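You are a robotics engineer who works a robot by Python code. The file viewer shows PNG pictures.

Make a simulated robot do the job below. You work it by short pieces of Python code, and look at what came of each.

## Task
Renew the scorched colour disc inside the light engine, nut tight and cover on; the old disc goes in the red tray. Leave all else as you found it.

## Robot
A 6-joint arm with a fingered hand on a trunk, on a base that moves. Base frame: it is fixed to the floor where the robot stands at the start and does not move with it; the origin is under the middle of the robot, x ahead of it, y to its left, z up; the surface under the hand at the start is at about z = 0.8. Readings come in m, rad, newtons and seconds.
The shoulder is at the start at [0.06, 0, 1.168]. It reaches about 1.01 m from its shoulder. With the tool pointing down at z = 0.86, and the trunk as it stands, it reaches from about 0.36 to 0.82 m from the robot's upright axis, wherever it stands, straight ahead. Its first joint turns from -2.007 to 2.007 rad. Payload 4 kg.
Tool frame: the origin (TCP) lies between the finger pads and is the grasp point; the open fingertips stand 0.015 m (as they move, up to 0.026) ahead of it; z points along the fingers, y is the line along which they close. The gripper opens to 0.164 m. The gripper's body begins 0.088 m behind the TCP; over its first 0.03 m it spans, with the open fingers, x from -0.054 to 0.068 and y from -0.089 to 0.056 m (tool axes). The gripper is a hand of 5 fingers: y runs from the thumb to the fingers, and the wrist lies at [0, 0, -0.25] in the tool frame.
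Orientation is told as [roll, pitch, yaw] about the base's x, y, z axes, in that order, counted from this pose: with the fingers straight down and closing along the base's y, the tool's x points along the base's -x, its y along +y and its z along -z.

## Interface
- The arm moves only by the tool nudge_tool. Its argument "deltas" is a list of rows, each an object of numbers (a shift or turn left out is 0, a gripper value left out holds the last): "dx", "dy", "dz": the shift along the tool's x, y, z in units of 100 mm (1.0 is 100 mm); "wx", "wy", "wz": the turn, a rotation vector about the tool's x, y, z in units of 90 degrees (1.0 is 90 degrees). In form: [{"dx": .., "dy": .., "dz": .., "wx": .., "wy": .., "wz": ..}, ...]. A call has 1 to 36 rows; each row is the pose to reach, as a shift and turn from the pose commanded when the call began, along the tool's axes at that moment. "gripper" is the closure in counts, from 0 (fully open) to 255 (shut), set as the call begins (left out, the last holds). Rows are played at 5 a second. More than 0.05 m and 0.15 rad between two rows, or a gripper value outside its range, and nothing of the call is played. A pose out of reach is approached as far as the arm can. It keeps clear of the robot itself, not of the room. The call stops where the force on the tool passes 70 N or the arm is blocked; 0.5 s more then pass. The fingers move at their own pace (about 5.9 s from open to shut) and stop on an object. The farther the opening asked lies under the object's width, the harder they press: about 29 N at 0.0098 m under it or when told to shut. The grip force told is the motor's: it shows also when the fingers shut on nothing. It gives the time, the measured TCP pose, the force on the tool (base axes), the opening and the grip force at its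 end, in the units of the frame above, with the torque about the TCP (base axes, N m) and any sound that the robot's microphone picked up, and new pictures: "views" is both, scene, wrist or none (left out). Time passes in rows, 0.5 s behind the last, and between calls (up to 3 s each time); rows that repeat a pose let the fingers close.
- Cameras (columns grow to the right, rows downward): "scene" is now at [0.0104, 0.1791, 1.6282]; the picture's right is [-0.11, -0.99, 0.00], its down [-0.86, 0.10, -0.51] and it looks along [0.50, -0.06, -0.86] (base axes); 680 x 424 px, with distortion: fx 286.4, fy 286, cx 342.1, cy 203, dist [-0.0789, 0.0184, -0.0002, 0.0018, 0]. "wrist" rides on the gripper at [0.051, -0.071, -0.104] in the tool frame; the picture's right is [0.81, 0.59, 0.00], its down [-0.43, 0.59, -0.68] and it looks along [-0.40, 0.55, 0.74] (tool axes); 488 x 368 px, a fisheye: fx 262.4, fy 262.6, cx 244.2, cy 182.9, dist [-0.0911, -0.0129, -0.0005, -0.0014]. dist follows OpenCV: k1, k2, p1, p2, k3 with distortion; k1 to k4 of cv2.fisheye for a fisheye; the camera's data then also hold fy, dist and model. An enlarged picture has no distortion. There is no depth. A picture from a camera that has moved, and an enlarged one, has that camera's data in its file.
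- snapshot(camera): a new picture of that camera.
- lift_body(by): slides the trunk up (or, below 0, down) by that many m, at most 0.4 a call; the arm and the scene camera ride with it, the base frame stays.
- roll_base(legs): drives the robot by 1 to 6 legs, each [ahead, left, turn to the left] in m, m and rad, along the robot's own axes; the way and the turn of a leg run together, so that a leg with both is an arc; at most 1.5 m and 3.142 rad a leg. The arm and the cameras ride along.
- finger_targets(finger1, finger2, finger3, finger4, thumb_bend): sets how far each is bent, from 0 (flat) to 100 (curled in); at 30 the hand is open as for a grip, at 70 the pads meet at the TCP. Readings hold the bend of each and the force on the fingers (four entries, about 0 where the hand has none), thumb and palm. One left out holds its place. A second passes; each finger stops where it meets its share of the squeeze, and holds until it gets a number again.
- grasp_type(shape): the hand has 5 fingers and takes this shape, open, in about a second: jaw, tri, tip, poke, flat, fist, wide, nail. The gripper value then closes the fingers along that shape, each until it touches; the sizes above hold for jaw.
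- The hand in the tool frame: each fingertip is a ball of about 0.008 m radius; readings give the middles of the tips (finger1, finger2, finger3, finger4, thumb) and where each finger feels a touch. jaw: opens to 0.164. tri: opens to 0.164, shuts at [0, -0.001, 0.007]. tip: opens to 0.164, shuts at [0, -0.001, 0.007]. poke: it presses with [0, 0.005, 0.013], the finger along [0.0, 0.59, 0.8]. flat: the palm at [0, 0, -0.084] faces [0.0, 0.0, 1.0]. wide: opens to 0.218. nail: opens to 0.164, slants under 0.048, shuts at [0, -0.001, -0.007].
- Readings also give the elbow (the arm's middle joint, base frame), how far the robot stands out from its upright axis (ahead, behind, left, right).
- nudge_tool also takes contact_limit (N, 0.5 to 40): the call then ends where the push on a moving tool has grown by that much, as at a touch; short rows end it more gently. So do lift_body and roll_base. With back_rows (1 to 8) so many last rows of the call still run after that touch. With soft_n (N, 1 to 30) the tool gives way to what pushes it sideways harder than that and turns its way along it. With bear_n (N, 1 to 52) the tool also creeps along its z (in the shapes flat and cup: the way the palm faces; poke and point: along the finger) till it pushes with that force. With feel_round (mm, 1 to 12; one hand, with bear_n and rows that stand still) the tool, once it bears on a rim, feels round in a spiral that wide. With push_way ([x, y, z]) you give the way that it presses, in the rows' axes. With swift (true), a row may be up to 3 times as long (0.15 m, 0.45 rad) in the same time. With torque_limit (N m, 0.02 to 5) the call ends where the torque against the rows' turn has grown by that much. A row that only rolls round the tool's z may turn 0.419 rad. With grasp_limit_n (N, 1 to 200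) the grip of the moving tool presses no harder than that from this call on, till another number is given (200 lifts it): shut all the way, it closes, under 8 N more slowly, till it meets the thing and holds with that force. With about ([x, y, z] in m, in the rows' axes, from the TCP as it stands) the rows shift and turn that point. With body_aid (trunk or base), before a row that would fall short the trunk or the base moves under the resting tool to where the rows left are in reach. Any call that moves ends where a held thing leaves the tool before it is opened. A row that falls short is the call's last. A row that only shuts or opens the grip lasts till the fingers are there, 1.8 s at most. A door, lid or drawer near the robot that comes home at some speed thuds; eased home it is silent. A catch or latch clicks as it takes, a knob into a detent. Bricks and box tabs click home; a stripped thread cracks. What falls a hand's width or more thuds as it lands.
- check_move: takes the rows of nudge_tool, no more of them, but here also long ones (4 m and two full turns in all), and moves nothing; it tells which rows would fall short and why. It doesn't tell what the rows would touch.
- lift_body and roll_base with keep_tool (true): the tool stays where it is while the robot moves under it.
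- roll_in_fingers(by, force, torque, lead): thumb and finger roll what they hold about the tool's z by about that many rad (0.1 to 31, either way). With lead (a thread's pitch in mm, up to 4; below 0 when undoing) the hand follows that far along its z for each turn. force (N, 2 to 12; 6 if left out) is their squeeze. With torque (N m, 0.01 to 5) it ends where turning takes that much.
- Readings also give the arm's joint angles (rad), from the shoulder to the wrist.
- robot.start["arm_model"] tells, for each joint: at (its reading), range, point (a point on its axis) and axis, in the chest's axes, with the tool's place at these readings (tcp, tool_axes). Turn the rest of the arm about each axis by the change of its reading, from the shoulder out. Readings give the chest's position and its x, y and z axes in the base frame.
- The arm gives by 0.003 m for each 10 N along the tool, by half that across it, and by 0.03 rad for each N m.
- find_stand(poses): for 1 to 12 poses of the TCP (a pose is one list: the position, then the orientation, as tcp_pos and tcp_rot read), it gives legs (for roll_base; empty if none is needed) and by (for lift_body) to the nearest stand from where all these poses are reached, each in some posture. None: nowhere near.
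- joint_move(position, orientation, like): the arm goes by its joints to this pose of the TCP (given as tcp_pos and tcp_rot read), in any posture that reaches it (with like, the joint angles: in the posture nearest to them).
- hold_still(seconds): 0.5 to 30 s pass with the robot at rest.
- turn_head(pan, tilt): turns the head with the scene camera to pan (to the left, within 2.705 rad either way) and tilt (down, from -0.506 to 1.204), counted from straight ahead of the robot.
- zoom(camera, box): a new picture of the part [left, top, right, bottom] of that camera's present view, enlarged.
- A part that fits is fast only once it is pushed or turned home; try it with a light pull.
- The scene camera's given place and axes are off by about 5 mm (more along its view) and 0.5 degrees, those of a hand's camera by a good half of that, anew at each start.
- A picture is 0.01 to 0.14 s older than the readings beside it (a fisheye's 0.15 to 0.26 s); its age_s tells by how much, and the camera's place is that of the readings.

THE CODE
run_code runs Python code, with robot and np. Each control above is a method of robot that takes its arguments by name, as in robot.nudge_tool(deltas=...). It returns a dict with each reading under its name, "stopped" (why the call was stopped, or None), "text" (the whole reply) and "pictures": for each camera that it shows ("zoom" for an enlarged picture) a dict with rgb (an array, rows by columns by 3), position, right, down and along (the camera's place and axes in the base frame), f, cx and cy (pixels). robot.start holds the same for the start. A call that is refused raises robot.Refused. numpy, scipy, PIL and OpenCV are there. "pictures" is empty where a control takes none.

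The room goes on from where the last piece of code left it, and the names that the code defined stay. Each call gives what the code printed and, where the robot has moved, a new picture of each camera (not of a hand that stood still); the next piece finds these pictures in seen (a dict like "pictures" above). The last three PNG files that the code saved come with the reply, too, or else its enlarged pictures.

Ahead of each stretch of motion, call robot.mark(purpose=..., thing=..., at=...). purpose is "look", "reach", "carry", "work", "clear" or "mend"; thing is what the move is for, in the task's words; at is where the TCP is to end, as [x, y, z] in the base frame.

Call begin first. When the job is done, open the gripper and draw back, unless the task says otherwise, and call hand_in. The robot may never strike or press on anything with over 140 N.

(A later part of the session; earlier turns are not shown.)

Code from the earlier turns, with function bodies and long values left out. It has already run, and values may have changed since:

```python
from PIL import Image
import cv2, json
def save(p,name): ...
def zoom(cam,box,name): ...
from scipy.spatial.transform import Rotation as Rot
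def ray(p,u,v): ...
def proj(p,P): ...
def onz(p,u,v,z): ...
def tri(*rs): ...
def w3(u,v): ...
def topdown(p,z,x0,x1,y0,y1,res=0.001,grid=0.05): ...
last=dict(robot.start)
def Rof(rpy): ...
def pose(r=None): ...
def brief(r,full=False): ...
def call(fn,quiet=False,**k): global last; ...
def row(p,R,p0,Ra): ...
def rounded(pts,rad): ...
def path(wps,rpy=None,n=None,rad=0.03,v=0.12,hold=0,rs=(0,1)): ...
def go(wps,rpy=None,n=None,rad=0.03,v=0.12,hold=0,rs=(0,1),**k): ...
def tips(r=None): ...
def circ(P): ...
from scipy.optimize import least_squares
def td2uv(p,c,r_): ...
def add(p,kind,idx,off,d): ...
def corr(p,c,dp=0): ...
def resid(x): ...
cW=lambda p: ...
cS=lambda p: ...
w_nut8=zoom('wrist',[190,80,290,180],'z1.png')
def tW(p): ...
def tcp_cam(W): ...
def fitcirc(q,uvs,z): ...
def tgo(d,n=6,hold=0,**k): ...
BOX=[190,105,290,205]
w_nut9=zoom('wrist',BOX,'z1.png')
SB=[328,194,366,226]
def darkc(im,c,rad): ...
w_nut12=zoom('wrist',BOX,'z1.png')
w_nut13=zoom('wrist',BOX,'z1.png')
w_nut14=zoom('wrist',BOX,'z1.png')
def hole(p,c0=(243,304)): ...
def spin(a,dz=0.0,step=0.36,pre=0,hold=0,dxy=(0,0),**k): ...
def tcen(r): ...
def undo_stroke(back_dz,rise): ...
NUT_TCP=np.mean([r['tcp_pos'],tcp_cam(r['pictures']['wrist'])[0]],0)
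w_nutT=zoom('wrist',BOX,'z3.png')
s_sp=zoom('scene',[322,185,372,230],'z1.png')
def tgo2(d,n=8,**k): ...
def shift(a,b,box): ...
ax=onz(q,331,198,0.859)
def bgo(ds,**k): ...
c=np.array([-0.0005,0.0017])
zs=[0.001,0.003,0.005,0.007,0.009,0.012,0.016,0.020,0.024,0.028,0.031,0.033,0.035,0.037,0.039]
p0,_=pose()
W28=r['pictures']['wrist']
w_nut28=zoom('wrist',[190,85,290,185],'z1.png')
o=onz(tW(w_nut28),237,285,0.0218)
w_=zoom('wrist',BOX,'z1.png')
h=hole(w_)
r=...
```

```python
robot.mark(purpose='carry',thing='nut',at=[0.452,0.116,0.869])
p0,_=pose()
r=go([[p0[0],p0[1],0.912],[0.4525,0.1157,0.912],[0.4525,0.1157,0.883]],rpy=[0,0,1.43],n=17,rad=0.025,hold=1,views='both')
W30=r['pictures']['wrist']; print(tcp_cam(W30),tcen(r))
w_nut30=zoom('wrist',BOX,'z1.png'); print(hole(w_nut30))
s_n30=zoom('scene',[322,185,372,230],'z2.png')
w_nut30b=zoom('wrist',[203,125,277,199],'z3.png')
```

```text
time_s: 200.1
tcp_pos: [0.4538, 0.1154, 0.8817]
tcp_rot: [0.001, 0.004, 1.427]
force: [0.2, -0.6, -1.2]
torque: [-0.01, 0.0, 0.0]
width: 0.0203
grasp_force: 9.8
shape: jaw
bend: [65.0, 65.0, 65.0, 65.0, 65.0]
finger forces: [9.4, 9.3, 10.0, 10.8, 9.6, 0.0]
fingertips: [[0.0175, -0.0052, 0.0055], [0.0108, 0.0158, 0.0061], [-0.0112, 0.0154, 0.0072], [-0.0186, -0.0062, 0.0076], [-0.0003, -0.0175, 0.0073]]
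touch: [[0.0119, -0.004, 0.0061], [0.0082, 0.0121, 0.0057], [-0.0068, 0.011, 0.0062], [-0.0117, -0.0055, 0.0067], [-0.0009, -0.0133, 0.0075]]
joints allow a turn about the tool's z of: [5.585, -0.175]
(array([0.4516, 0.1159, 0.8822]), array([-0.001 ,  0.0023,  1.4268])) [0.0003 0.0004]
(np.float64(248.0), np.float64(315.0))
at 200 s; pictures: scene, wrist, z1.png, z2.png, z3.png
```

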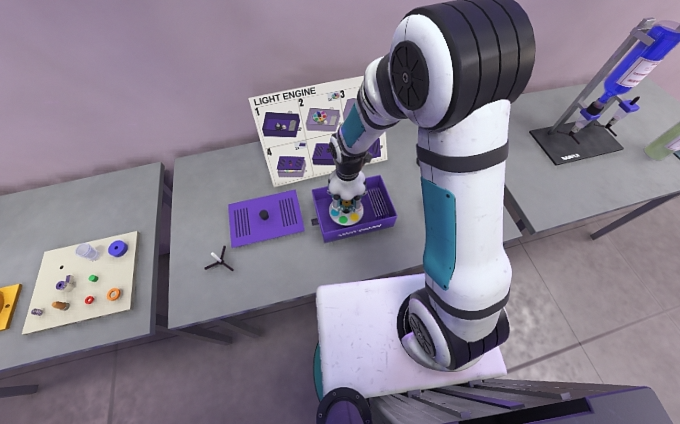

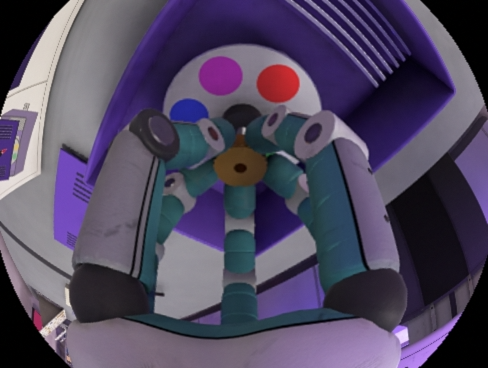

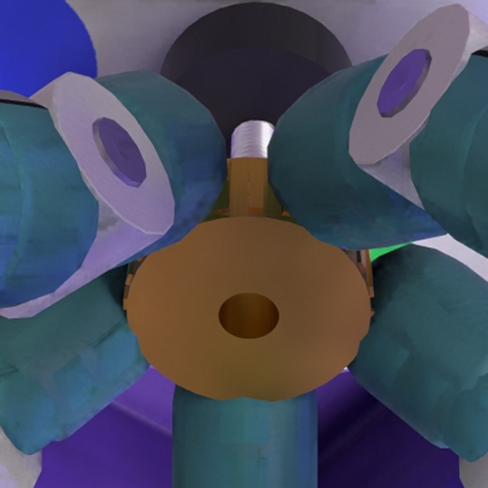

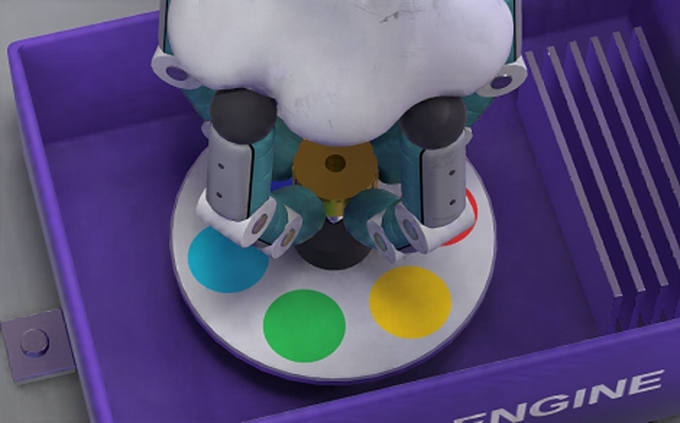

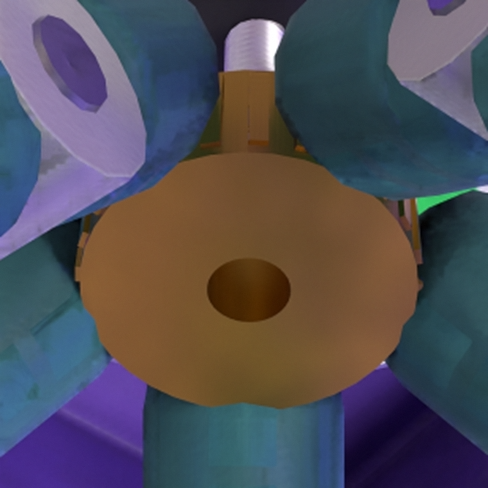

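```python
q=tW(w_nut30b)
E=[(250,152),(80,283),(418,280),(280,408),(215,407),(130,378),(375,375),(105,212),(392,210),(200,158),(300,158)]
def fit_nut(q,E,hc,rad=0.0133):
    def f(x):
        c=x[:3]; n=np.array([x[3],x[4],1.]); n/=np.linalg.norm(n); out=[]
        for u in E:
            o,d=ray(q,*u); P=o+d*((c-o)@n)/(d@n); out.append(np.linalg.norm(P-c)-rad)
        out+=list((proj(q,c)[0]-hc)/q['f']*0.135)
        return np.array(out)*1000
    s=least_squares(f,[0,0,0.002,0,0]); return s.x,np.abs(s.fun).max()
print(fit_nut(q,E,(249,289.5)))
print(fit_nut(tW(w_nutT),[(119,285),(240,190),(362,283),(240,380)],(240,291)))
q=tW(w_nut30)
for z in (0.0335,0.0345): 
    a=onz(q,252,120,z); print(z,a+np.array([-0.588,0.809,0])*0.0031, onz(q,254,2,z+0.0125)+np.array([-0.588,0.809,0])*0.0137)
sh=shift(s_sp,s_n30,(0,280,140,420)); print(sh)
print(onz(cS(s_sp),335-sh[0],163-sh[1],0.8808)-ax)
```

```text
(array([ 0.0014, -0.0002, -0.0012,  0.0136, -0.0188]), np.float64(0.3486314872865378))
(array([ 0.0012, -0.0017,  0.0017,  0.059 ,  0.0291]), np.float64(0.049276827473049074))
0.0335 [ 0.0018 -0.0004  0.0335] [0.0016 0.0003 0.046 ]
0.0345 [0.0014 0.0001 0.0345] [0.0013 0.0007 0.047 ]
[ 3.5794 -0.5554]
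[0.0002 0.0001 0.0218]
at 200 s; pictures: none, as the robot has not moved
```

```python
r=tgo2([0.0004,0.0,0.017],n=11,contact_limit=4,views='both')
print(tcp_cam(r['pictures']['wrist']),tcen(r))
w_=zoom('wrist',BOX,'z1.png'); print(hole(w_))
s_=zoom('scene',SB,'z2.png')
```

```text
time_s: 202.9
tcp_pos: [0.4541, 0.1148, 0.8689]
tcp_rot: [0.0, 0.002, 1.427]
force: [0.4, 0.0, 0.7]
torque: [0.03, -0.01, -0.01]
width: 0.0206
grasp_force: 9.5
shape: jaw
bend: [65.0, 65.0, 65.0, 65.0, 65.0]
finger forces: [9.5, 9.3, 10.3, 11.1, 10.1, 0.0]
fingertips: [[0.0175, -0.0052, 0.0055], [0.0108, 0.0158, 0.0061], [-0.0112, 0.0154, 0.0072], [-0.0186, -0.0062, 0.0076], [-0.0003, -0.0175, 0.0073]]
touch: [[0.0119, -0.0039, 0.0054], [0.0084, 0.012, 0.0054], [-0.0077, 0.0117, 0.007], [-0.0121, -0.0055, 0.0065], [-0.0011, -0.012, 0.0067]]
joints allow a turn about the tool's z of: [5.585, -0.175]
stopped in row 11: the force on the tool changed by as much as was asked; the commanded pose now lies on the row's line, as far along as the tool got
(array([0.4519, 0.1153, 0.8677]), array([-0.0003,  0.0015,  1.4253])) [-0.0002  0.0012]
(np.float64(249.0), np.float64(316.0))
at 203 s; pictures: scene, wrist, z1.png, z2.png
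```

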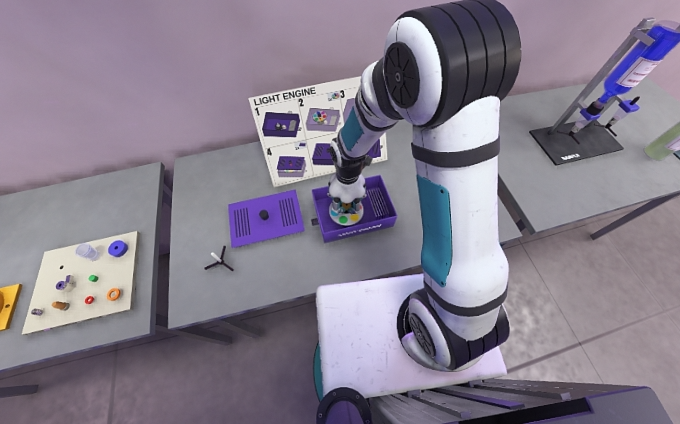

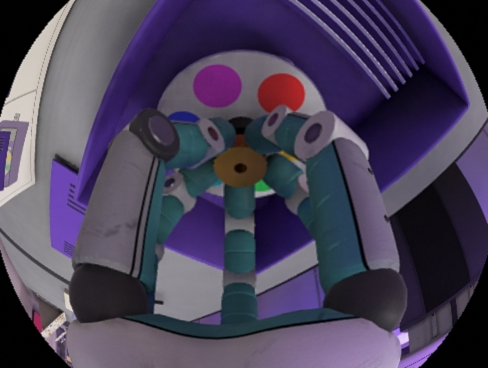

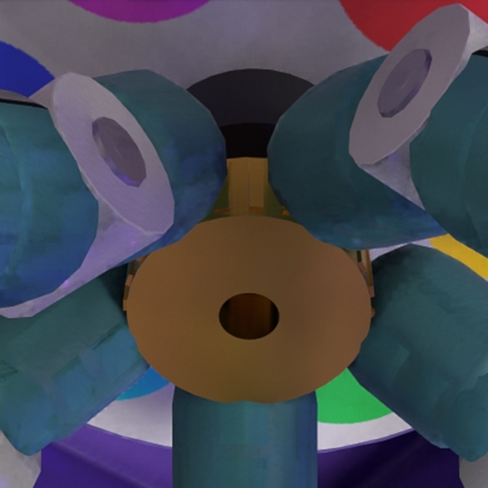

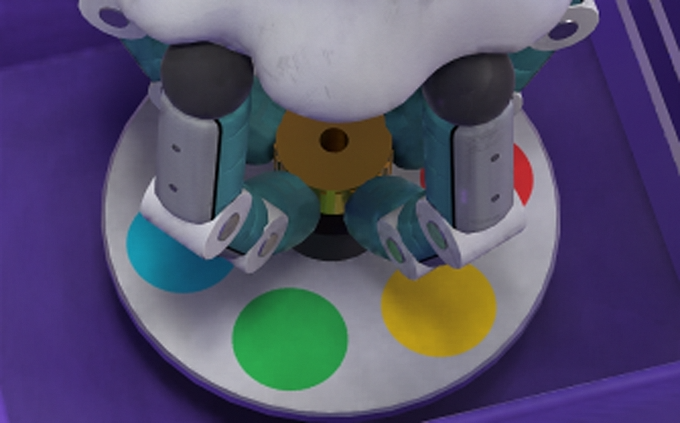

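```python
robot.mark(purpose='work',thing='nut',at=[0.452,0.115,0.865])
r=spin(5.45,dz=0.002,step=0.3,hold=2,torque_limit=0.15,views='both')
print(tcp_cam(r['pictures']['wrist']),tcen(r))
w_=zoom('wrist',BOX,'z1.png'); print(hole(w_))
s_=zoom('scene',SB,'z2.png')
```

```text
time_s: 207.4
tcp_pos: [0.4533, 0.1162, 0.8668]
tcp_rot: [0.004, 0.001, 2.259]
force: [-1.8, 0.5, 3.0]
mean force: [-0.34, -0.08, 2.49]
torque: [0.0, 0.02, 0.06]
width: 0.0212
grasp_force: 10.3
shape: jaw
bend: [65.0, 65.0, 65.0, 65.0, 65.0]
finger forces: [9.6, 10.1, 10.6, 10.6, 9.9, 0.0]
fingertips: [[0.0175, -0.0052, 0.0055], [0.0104, 0.0149, 0.0058], [-0.0121, 0.015, 0.0074], [-0.0186, -0.0062, 0.0076], [0.0002, -0.0181, 0.0059]]
touch: [[0.0119, -0.0032, 0.007], [0.0077, 0.0116, 0.0057], [-0.0085, 0.011, 0.0073], [-0.013, -0.0044, 0.0076], [-0.0008, -0.0127, 0.0054]]
joints allow a turn about the tool's z of: [0.175, -5.76]
(array([0.4514, 0.114 , 0.8665]), array([0.0056, 0.0002, 2.2601])) [-0.0005  0.0007]
(np.float64(246.0), np.float64(316.0))
at 207 s; pictures: scene, wrist, z1.png, z2.png
```

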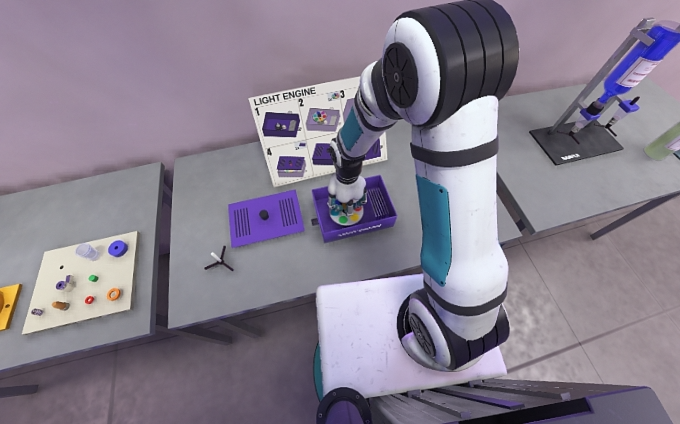

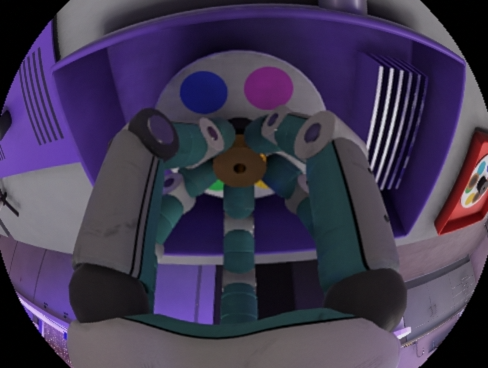

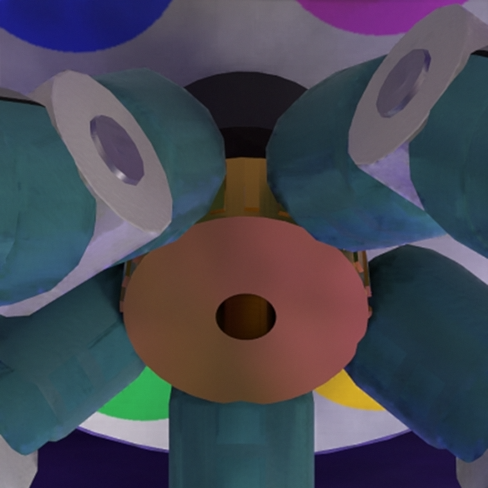

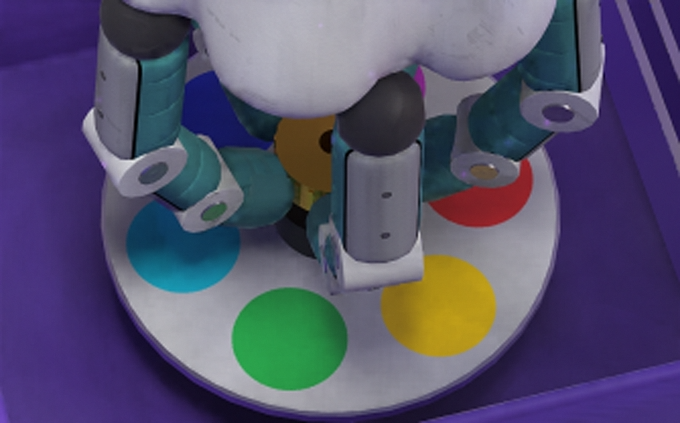

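```python
def back(dz=0.0,a=5.45):
    c=tcen(last); c=c*0.7 if np.linalg.norm(c)>0.0005 else np.zeros(2)
    r=spin(-a,dz=dz,step=0.4,pre=3,gripper=197,dxy=c,quiet=True); assert not r['stopped'],r['text']
    return r
r=back(-0.0015)
w_=zoom('wrist',BOX,'z1.png'); print(hole(w_),r['tcp_pos'])
s_=zoom('scene',SB,'z2.png')
r=spin(5.45,dz=0.0012,step=0.3,pre=5,hold=2,gripper=255,grasp_limit_n=8,torque_limit=0.15,views='both')
w_=zoom('wrist',BOX,'z3.png'); print(hole(w_),tcen(r))
```

```text
(np.float64(238.0), np.float64(312.0)) [0.4526, 0.1156, 0.8671]
time_s: 219.0
tcp_pos: [0.4525, 0.116, 0.8661]
tcp_rot: [0.006, 0.001, 2.261]
force: [0.1, 1.3, 0.7]
mean force: [0.83, 0.12, 0.08]
torque: [0.06, -0.01, 0.01]
width: 0.0208
grasp_force: 5.4
shape: jaw
bend: [65.0, 65.0, 64.0, 65.0, 65.0]
finger forces: [4.9, 5.4, 6.4, 6.2, 6.6, 0.1]
fingertips: [[0.0174, -0.0058, 0.0059], [0.011, 0.0149, 0.0067], [-0.0106, 0.0152, 0.0064], [-0.018, -0.0067, 0.0077], [0.0, -0.0189, 0.0075]]
touch: [[0.0119, -0.0058, 0.0064], [0.0063, 0.011, 0.0058], [-0.008, 0.0116, 0.0072], [-0.0131, -0.0042, 0.0072], [0.0005, -0.0135, 0.0073]]
joints allow a turn about the tool's z of: [0.175, -5.76]
(np.float64(244.0), np.float64(309.0)) [-0.0005 -0.0001]
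at 219 s; pictures: scene, wrist, z1.png, z2.png, z3.png
```

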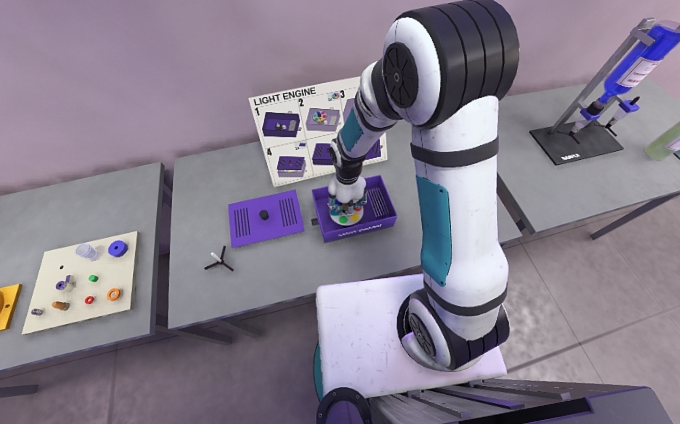

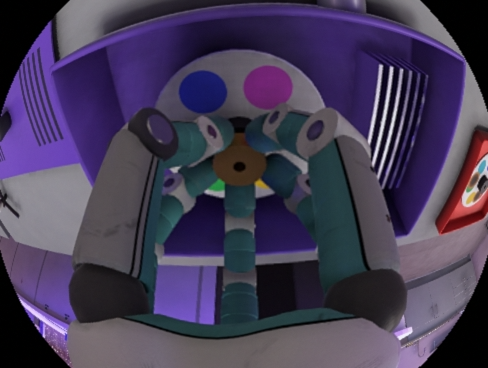

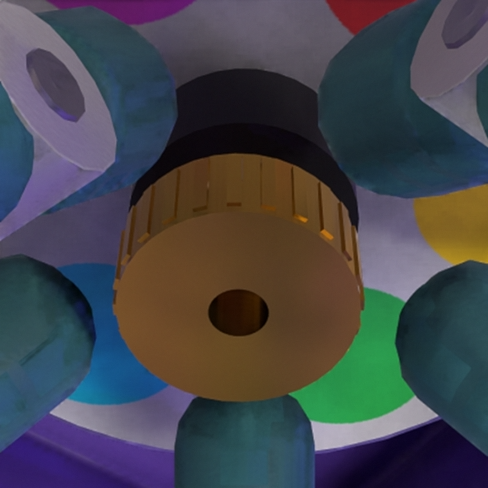

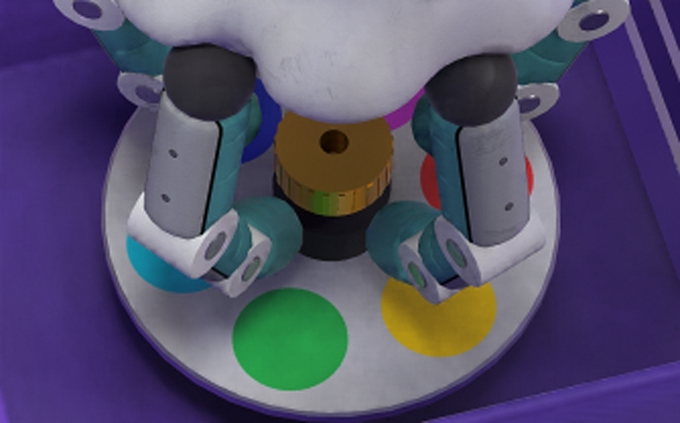

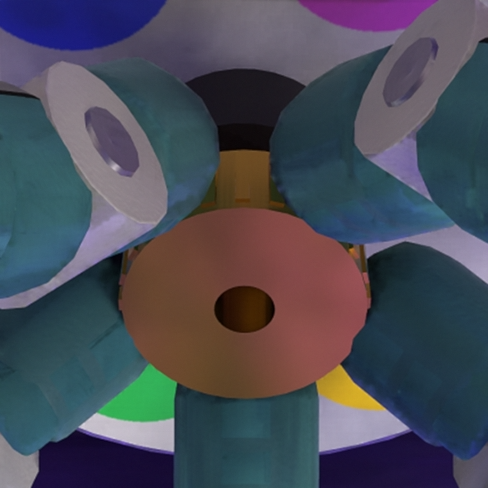

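```python
r=back(0)
w_=zoom('wrist',BOX,'z1.png'); print(hole(w_),r['tcp_pos'])
s_=zoom('scene',SB,'z2.png')
r=spin(5.45,dz=0.001,step=0.22,pre=5,hold=2,gripper=255,grasp_limit_n=8,torque_limit=0.15,views='both')
w_=zoom('wrist',BOX,'z3.png'); print(hole(w_),tcen(r))
```

```text
(np.float64(244.0), np.float64(310.0)) [0.4526, 0.1162, 0.8661]
time_s: 231.7
tcp_pos: [0.4514, 0.1152, 0.8659]
tcp_rot: [0.006, 0.004, 2.264]
force: [0.2, -0.2, -0.2]
mean force: [0.03, 0.34, 0.29]
torque: [-0.02, -0.04, 0.05]
width: 0.0221
grasp_force: 5.7
shape: jaw
bend: [64.0, 65.0, 65.0, 65.0, 65.0]
finger forces: [5.0, 5.6, 4.0, 5.7, 5.8, 0.1]
fingertips: [[0.0181, -0.0062, 0.0063], [0.0117, 0.0148, 0.007], [-0.0111, 0.0149, 0.0055], [-0.0186, -0.0051, 0.0071], [-0.0003, -0.0186, 0.0066]]
touch: [[0.0125, -0.0032, 0.0056], [0.0089, 0.0099, 0.0068], [-0.0075, 0.0101, 0.0059], [-0.0124, -0.0041, 0.0067], [-0.0001, -0.0127, 0.007]]
joints allow a turn about the tool's z of: [0.175, -5.76]
(np.float64(247.0), np.float64(310.0)) [0.0001 0.0001]
at 232 s; pictures: scene, wrist, z1.png, z2.png, z3.png
```

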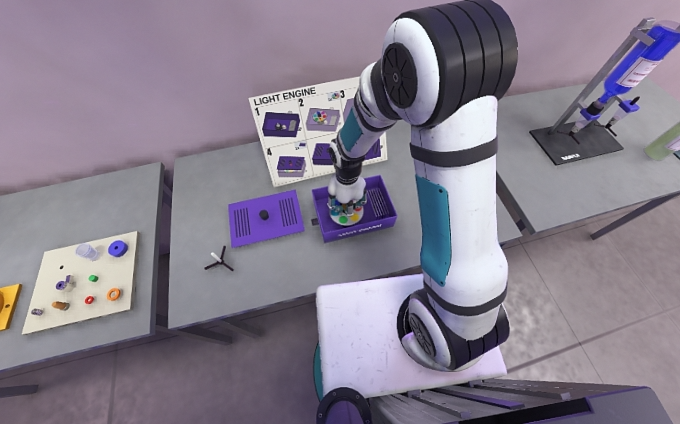

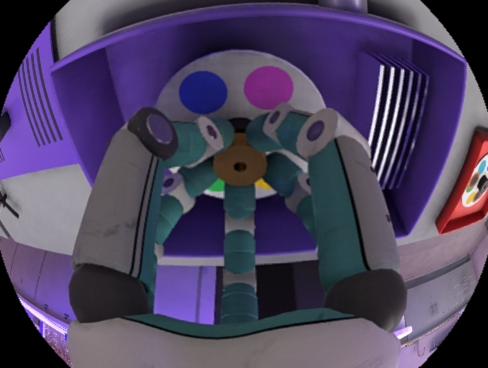

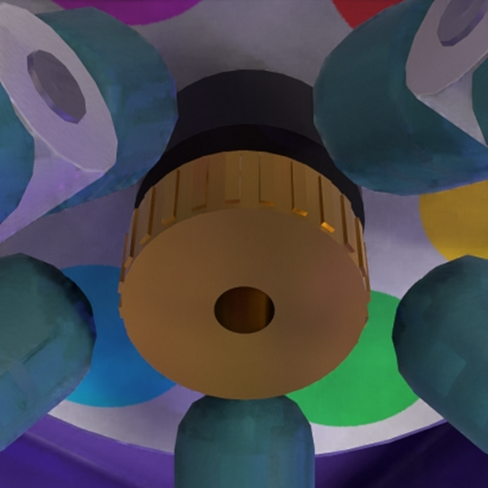

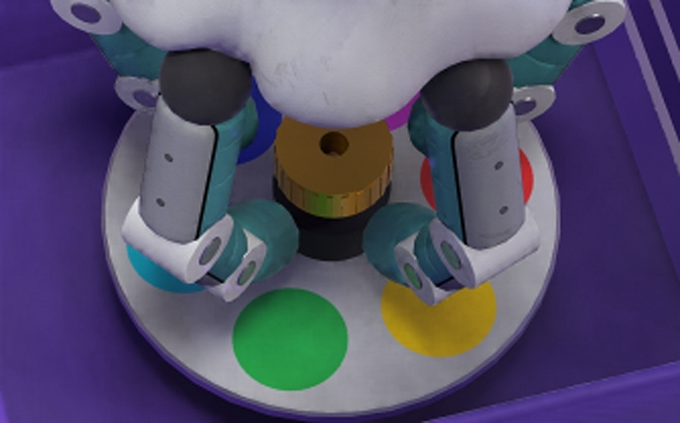

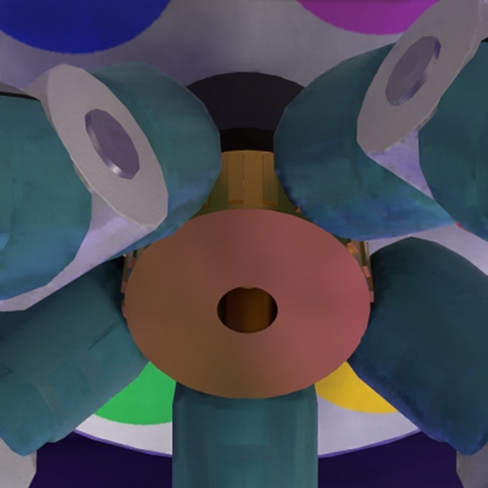

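```python
r=back(0)
w_=zoom('wrist',BOX,'z1.png'); print(hole(w_),r['tcp_pos'],r['tcp_rot'],r['torque'])
s_=zoom('scene',SB,'z2.png')
r=call('nudge_tool',deltas=[{}]*5,gripper=255,grasp_limit_n=9,quiet=True)
r=spin(5.45,dz=0.0009,step=0.16,torque_limit=0.15,views='both')
w_=zoom('wrist',BOX,'z3.png'); print(hole(w_),tcen(r))
```

```text
(np.float64(241.0), np.float64(312.0)) [0.451, 0.1148, 0.8655] [0.0, 0.005, 1.43] [-0.03, -0.02, 0.02]
time_s: 246.4
tcp_pos: [0.4527, 0.1152, 0.8635]
tcp_rot: [0.004, 0.003, 2.26]
force: [0.8, -1.2, 0.0]
torque: [0.0, -0.02, 0.0]
width: 0.0204
grasp_force: 6.1
shape: jaw
bend: [65.0, 65.0, 65.0, 65.0, 65.0]
finger forces: [6.5, 5.4, 6.3, 6.7, 7.5, 0.0]
fingertips: [[0.0181, -0.0064, 0.0066], [0.0103, 0.0154, 0.0054], [-0.0114, 0.0148, 0.0071], [-0.018, -0.0063, 0.0072], [0.0, -0.0193, 0.0069]]
touch: [[0.012, -0.0038, 0.0071], [0.0066, 0.0111, 0.0058], [-0.007, 0.0104, 0.0064], [-0.0115, -0.0033, 0.0068], [-0.0017, -0.0127, 0.0075]]
joints allow a turn about the tool's z of: [0.175, -5.76]
(np.float64(246.0), np.float64(313.0)) [0.0003 0.0001]
at 246 s; pictures: scene, wrist, z1.png, z2.png, z3.png
```

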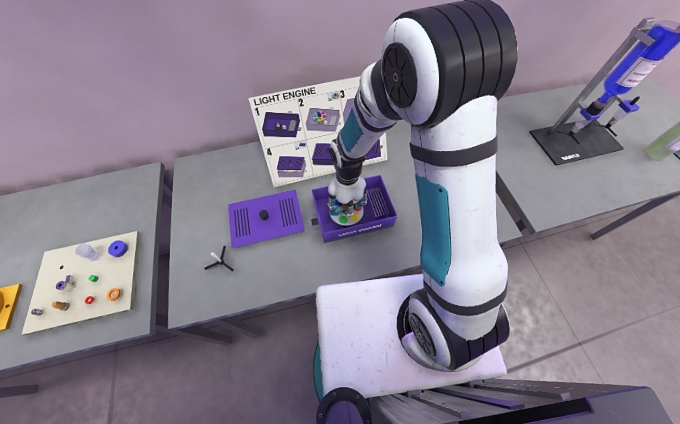

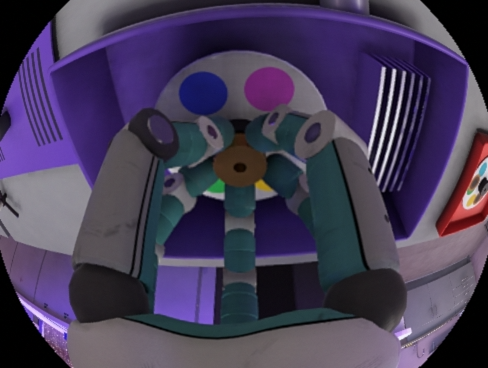

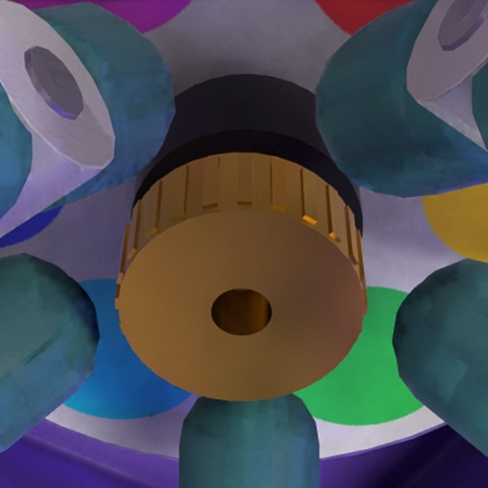

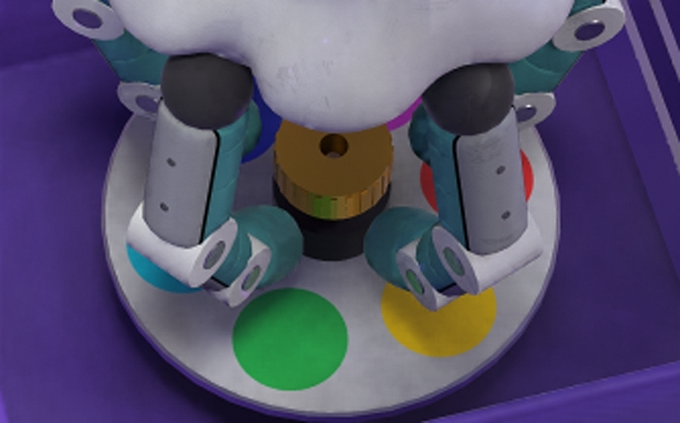

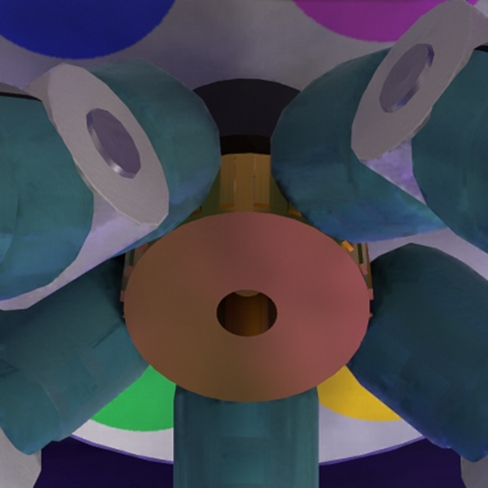

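```python
r=back(-0.0005)
w_=zoom('wrist',BOX,'z1.png'); print(hole(w_),r['tcp_pos'],r['tcp_rot'],r['torque'])
s_=zoom('scene',SB,'z2.png')
r=call('nudge_tool',deltas=[{}]*5,gripper=255,grasp_limit_n=9,quiet=True)
r=spin(5.55,dz=0.0008,step=0.16,torque_limit=0.15,views='both')
w_=zoom('wrist',BOX,'z3.png'); print(hole(w_),tcen(r))
```

```text
(np.float64(239.0), np.float64(311.0)) [0.4526, 0.1156, 0.8646] [0.003, 0.003, 1.428] [-0.03, -0.04, -0.02]
time_s: 260.1
tcp_pos: [0.4525, 0.1157, 0.8623]
tcp_rot: [0.007, -0.004, 3.141]
force: [2.1, -0.2, -0.6]
torque: [-0.01, -0.06, 0.16]
width: 0.0213
grasp_force: 9.3
shape: jaw
bend: [65.0, 65.0, 65.0, 65.0, 65.0]
finger forces: [6.6, 10.6, 9.1, 9.0, 10.7, 0.0]
fingertips: [[0.017, -0.0066, 0.0061], [0.0117, 0.0128, 0.0077], [-0.0093, 0.0153, 0.0075], [-0.018, -0.005, 0.0056], [-0.0005, -0.0192, 0.0076]]
touch: [[0.0112, -0.0051, 0.0063], [0.0076, 0.0098, 0.007], [-0.007, 0.0109, 0.0074], [-0.0132, -0.0037, 0.0062], [-0.0004, -0.0135, 0.007]]
joints allow a turn about the tool's z of: [1.047, -4.887]
stopped in row 30: the torque grew by the amount asked; the commanded pose is now the measured one
(np.float64(240.0), np.float64(311.0)) [-0.0007 -0.0004]
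at 260 s; pictures: scene, wrist, z1.png, z2.png, z3.png
```

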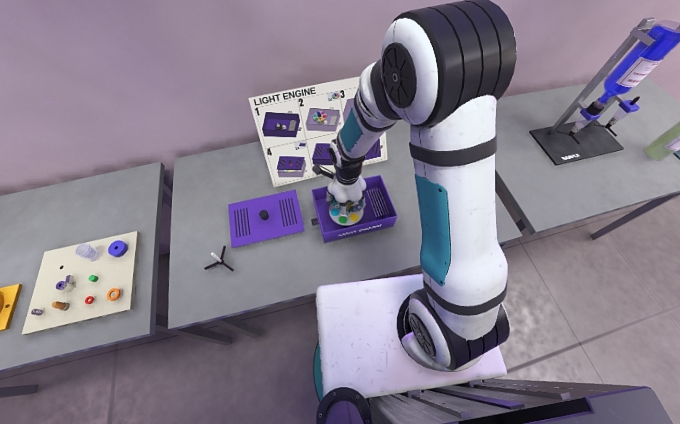

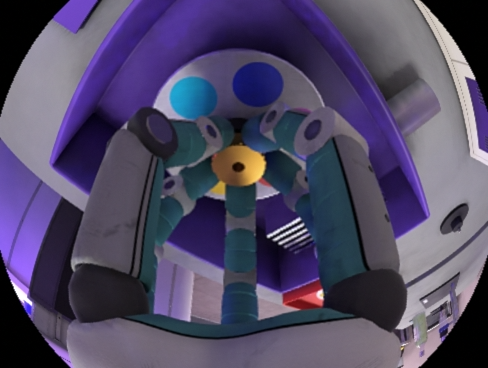

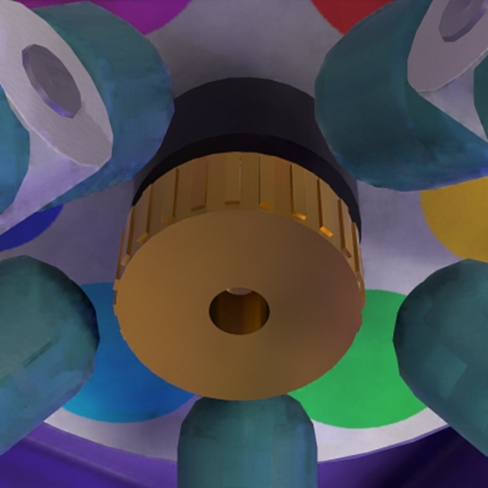

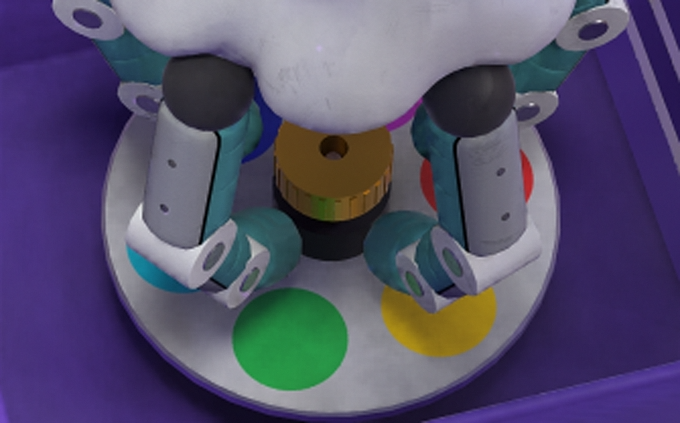

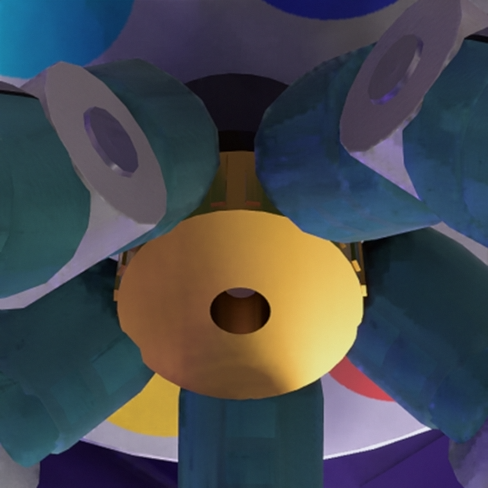

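```python
B2=[203,125,277,199]
wa=zoom('wrist',B2,'z1.png')
r=spin(0.3,step=0.025,hold=3,torque_limit=0.12,grasp_limit_n=11,views='both')
wb=zoom('wrist',B2,'z2.png')
s_=zoom('scene',SB,'z3.png')
```

```text
time_s: 262.9
tcp_pos: [0.4528, 0.1156, 0.8622]
tcp_rot: [0.007, -0.004, 2.993]
force: [1.8, -0.4, -0.8]
torque: [0.03, -0.03, 0.29]
width: 0.0208
grasp_force: 11.0
shape: jaw
bend: [65.0, 65.0, 65.0, 65.0, 65.0]
finger forces: [7.6, 12.2, 11.4, 11.1, 11.9, 0.0]
fingertips: [[0.0167, -0.0057, 0.0065], [0.01, 0.0137, 0.0072], [-0.0117, 0.0147, 0.0068], [-0.0187, -0.0065, 0.0052], [-0.0005, -0.0192, 0.0076]]
touch: [[0.0114, -0.0046, 0.006], [0.0072, 0.0097, 0.007], [-0.0078, 0.0113, 0.0074], [-0.0137, -0.0058, 0.0067], [-0.0011, -0.0141, 0.0068]]
joints allow a turn about the tool's z of: [0.873, -5.061]
stopped in row 8: the torque grew by the amount asked; the commanded pose is now the measured one
at 263 s; pictures: scene, wrist, z1.png, z2.png, z3.png
```

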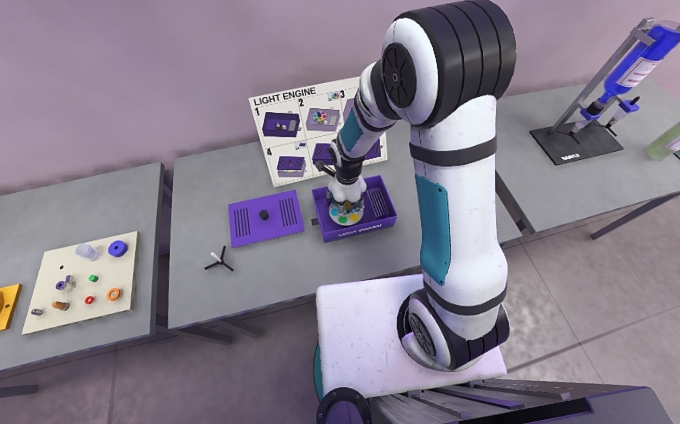

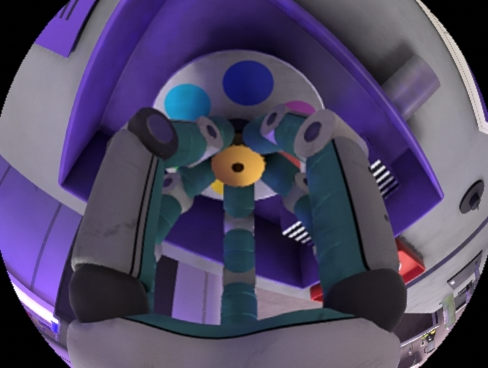

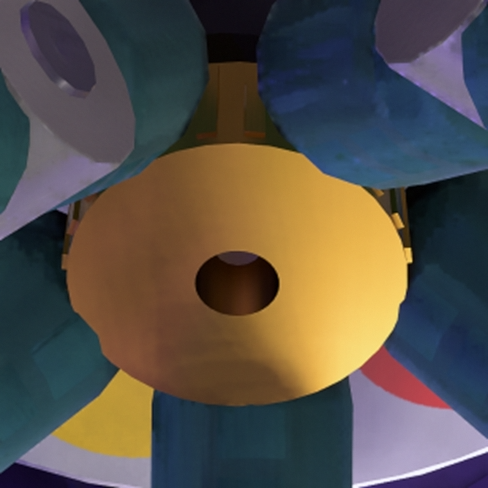

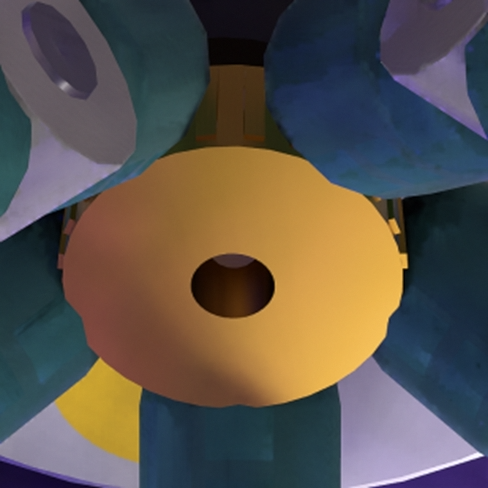

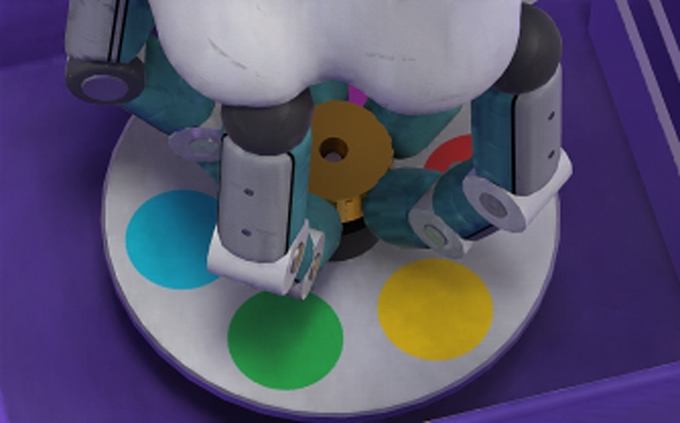

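```python
wc=zoom('wrist',BOX,'z1.png')
def prof(p,c,hw=4,ext=45):
    im=p['rgb'].astype(float)[c[1]-ext:c[1]+ext+1,c[0]-hw:c[0]+hw+1].mean(1)
    g=np.linalg.norm(np.diff(im,axis=0),axis=1); v=np.arange(len(g))+c[1]-ext+0.5
    pk=[i for i in range(2,len(g)-2) if g[i]==g[i-2:i+3].max() and g[i]>3.5]
    return [(round(float((v[i-2:i+3]*g[i-2:i+3]).sum()/g[i-2:i+3].sum()),2),int(g[i])) for i in pk]
L=[('8',w_nut8,(255,274)),('9',w_nut9,(236,290)),('12',w_nut12,(243,268)),('13',w_nut13,(241,304)),('14',w_nut14,(243,302)),('a',wa,(237,283)),('b',wb,(233,286)),('c',wc,tuple(int(t) for t in hole(wc)))]
crops=[]
for n,p,c in L:
    print(n,c,prof(p,c)); crops.append(cv2.resize(p['rgb'][c[1]-45:c[1]+45,c[0]-45:c[0]+45],None,fx=3.5,fy=3.5,interpolation=cv2.INTER_CUBIC))
Image.fromarray(np.vstack([np.hstack(crops[:4]),np.hstack(crops[4:])])).save('z2.png')
```

```text
8 (255, 274) [(252.35, 60), (261.58, 7), (267.37, 64)]
9 (236, 290) [(266.58, 66), (271.97, 12), (277.75, 109), (313.05, 15)]
12 (243, 268) [(244.46, 26), (251.52, 36), (290.54, 39)]
13 (241, 304) [(279.89, 27), (285.65, 42), (326.66, 59)]
14 (243, 302) [(278.76, 31), (284.61, 35), (325.58, 46)]
a (237, 283) [(250.65, 73), (264.74, 28), (315.35, 43)]
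b (233, 286) [(253.32, 51), (267.29, 23), (317.72, 55)]
c (237, 312) [(289.21, 71), (299.3, 30), (335.71, 89)]
at 263 s; pictures: z1.png, z2.png
```

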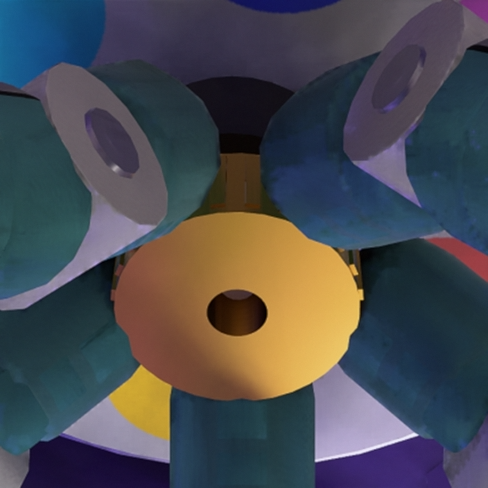

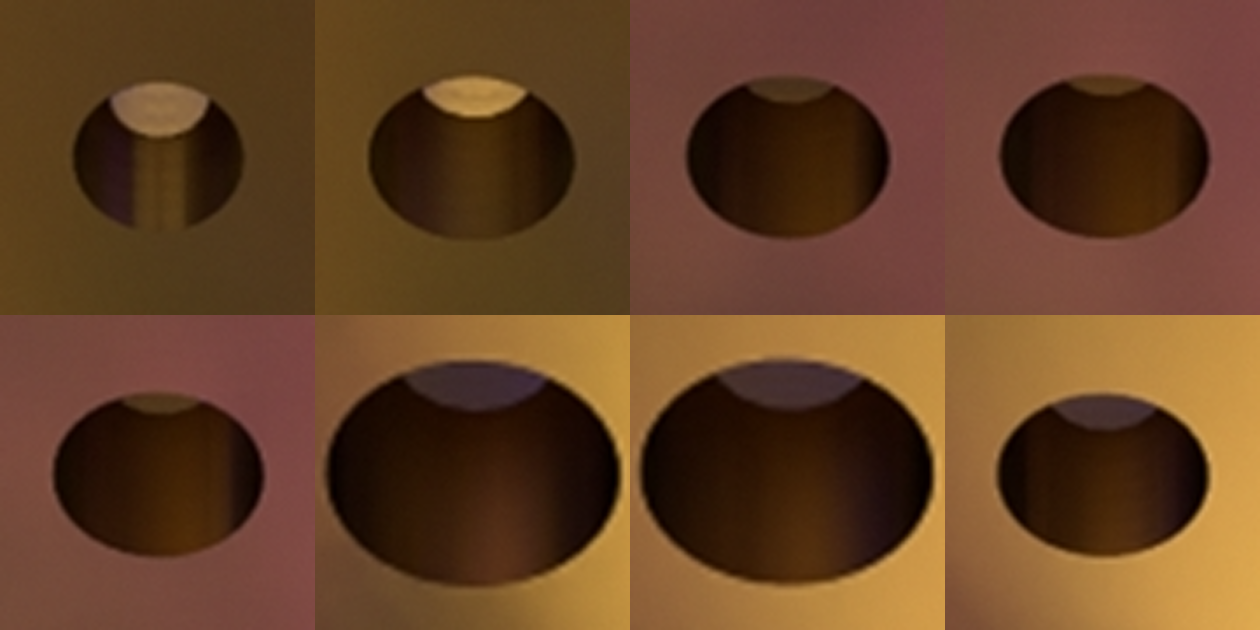

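```python
r=spin(0.3,step=0.025,pre=1,hold=3,torque_limit=0.12,grasp_limit_n=15,views='both')
wd=zoom('wrist',B2,'z1.png'); print(prof(wd,(233,286)))
s_=zoom('scene',SB,'z2.png')
```

```text
time_s: 266.9
tcp_pos: [0.4529, 0.1157, 0.8622]
tcp_rot: [0.011, -0.002, 2.81]
force: [1.2, -0.5, -0.2]
torque: [0.0, 0.01, 0.38]
width: 0.0206
grasp_force: 15.0
shape: jaw
bend: [66.0, 65.0, 65.0, 65.0, 65.0]
finger forces: [10.1, 16.3, 14.9, 14.0, 14.5, 0.0]
fingertips: [[0.0167, -0.0057, 0.0065], [0.01, 0.0137, 0.0072], [-0.0117, 0.0147, 0.0068], [-0.0184, -0.0066, 0.0059], [0.0002, -0.0182, 0.0059]]
touch: [[0.0121, -0.0035, 0.0058], [0.007, 0.0113, 0.0074], [-0.008, 0.0111, 0.0071], [-0.0125, -0.0047, 0.0064], [-0.0006, -0.0143, 0.0065]]
joints allow a turn about the tool's z of: [0.698, -5.236]
stopped in row 11: the torque grew by the amount asked; the commanded pose is now the measured one
[(256.62, 32), (263.33, 4), (270.24, 23), (320.72, 39)]
at 267 s; pictures: scene, wrist, z1.png, z2.png
```

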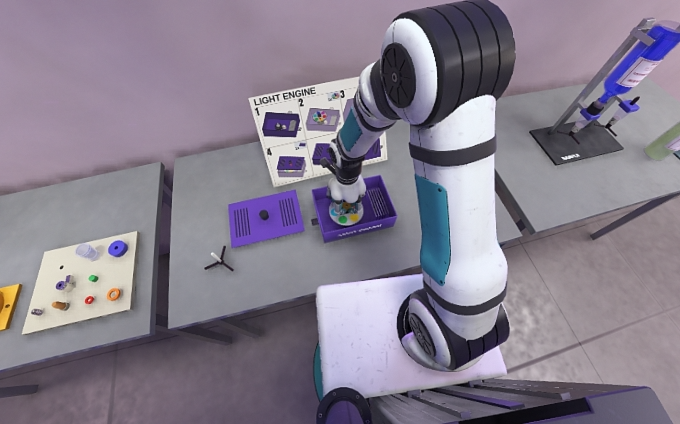

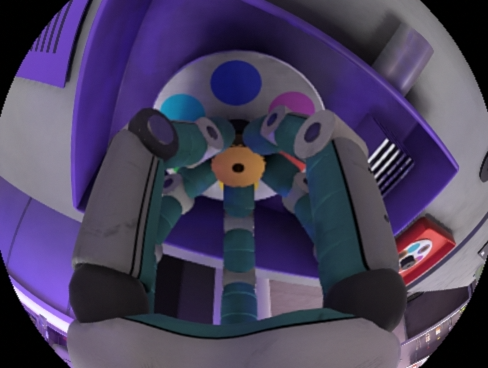

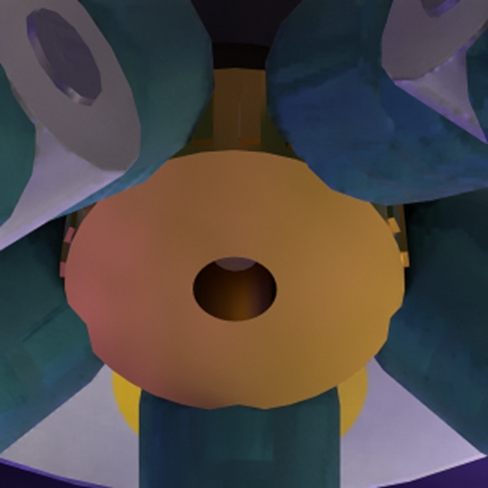

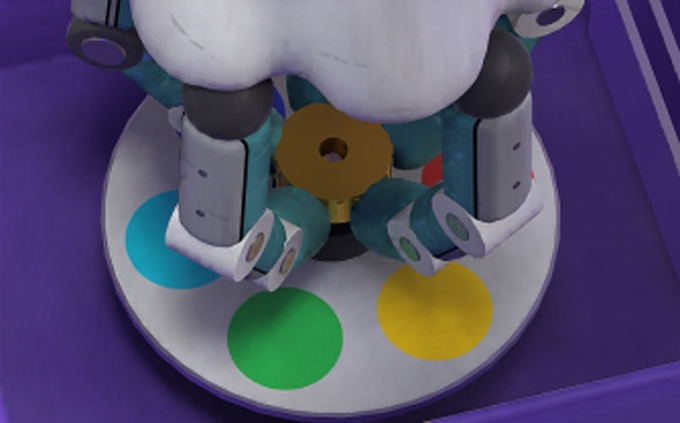

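```python
robot.mark(purpose='clear',thing='nut',at=[0.452,0.116,0.91])
r=call('nudge_tool',deltas=[{}]*2,gripper=180,quiet=True); print(r['tcp_pos'],r['tcp_rot'],r['width'],r['torque'])
robot.mark(purpose='reach',thing='cover',at=[0.468,0.377,0.826])
p0,Ra=pose(); yaw=r['tcp_rot'][2]-2*np.pi
n=19
rows=path([[p0[0],p0[1],0.918],[0.468,0.3768,0.918],[0.468,0.3768,0.862]],n=n,rad=0.035)
for k,rw in enumerate(rows):
    t=np.clip((k+1-2)/(n-3),0,1); rw['wx']=rw['wy']=0.0; rw['wz']=float(yaw*t*t*(3-2*t)/(np.pi/2))
r=call('nudge_tool',deltas=rows,views='both')
W31=r['pictures']['wrist']; print(tcp_cam(W31))
w_k31=zoom('wrist',[200,85,280,165],'z1.png')
s_=zoom('scene',[215,170,400,260],'z2.png')
```

```text
[0.4526, 0.1157, 0.8623] [0.012, -0.001, 2.799] 0.049 [0.01, 0.01, 0.01]
Traceback (most recent call last):
  File "code59", line 9, in <module>
    r=call('nudge_tool',deltas=rows,views='both')
  File "code8", line 12, in call
    r=getattr(robot,fn)(**k)
Refused: row 5 steps farther than a row can; nothing moved
at 269 s; pictures: scene, wrist
```

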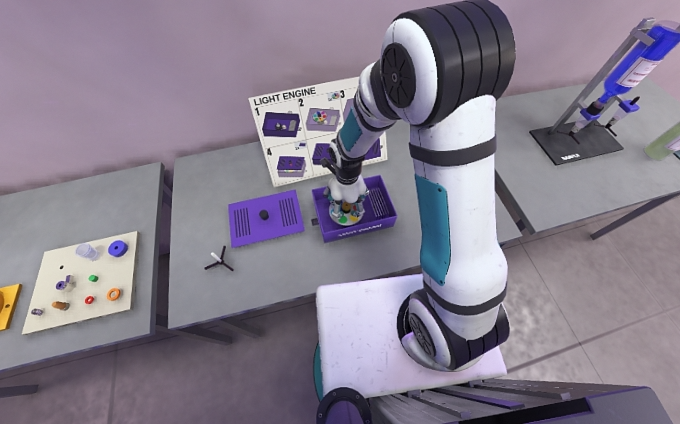

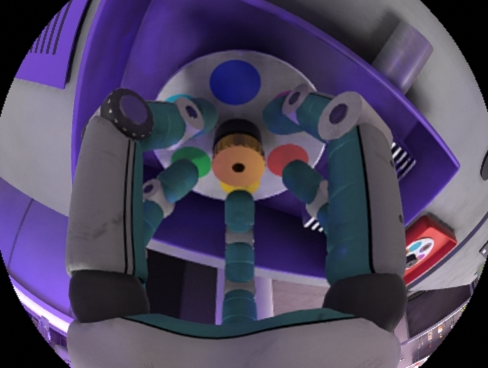

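```python
w_fin=zoom('wrist',BOX,'z3.png'); print(prof(w_fin,tuple(int(t) for t in hole(w_fin))))
p0,Ra=pose(); rp=np.array(last['tcp_rot']); yaw=rp[2]-2*np.pi
n=26
rows=path([[p0[0],p0[1],0.918],[0.468,0.3768,0.918],[0.468,0.3768,0.862]],n=n,rad=0.035)
w=np.ones(n); w[[0,-1]]=0.4; w[[1,-2]]=0.85; u=np.cumsum(w)/w.sum()
for rw,t in zip(rows,u):
    rv=Rot.from_matrix(Ra.T@Rof([rp[0]*(1-t),rp[1]*(1-t),yaw*(1-t)])).as_rotvec()
    if rv[2]>0: rv=rv*(1-2*np.pi/np.linalg.norm(rv))
    rw['wx'],rw['wy'],rw['wz']=[float(c) for c in rv/(np.pi/2)]
r=call('nudge_tool',deltas=rows,views='both')
W31=r['pictures']['wrist']; print(tcp_cam(W31))
w_k31=zoom('wrist',[200,85,280,165],'z1.png')
s_=zoom('scene',[215,170,400,260],'z2.png')
```

```text
[(290.12, 46), (299.19, 28), (336.29, 55)]
time_s: 274.0
tcp_pos: [0.4684, 0.3759, 0.8638]
tcp_rot: [0.004, 0.004, -0.001]
force: [0.4, -0.9, 0.6]
torque: [0.0, -0.01, 0.01]
width: 0.049
grasp_force: 0.0
shape: jaw
bend: [58.0, 58.0, 58.0, 58.0, 58.0]
finger forces: [0.0, 0.1, 0.0, 0.0, 0.0, 0.0]
fingertips: [[0.0312, -0.0098, 0.0071], [0.0191, 0.0262, 0.0077], [-0.0192, 0.0261, 0.0061], [-0.0309, -0.0099, 0.0068], [-0.0007, -0.0324, 0.006]]
joints allow a turn about the tool's z of: [3.84, -2.094]
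(array([0.4692, 0.3772, 0.8639]), array([ 0.0035,  0.0047, -0.0004]))
at 274 s; pictures: scene, wrist, z3.png, z1.png, z2.png
```

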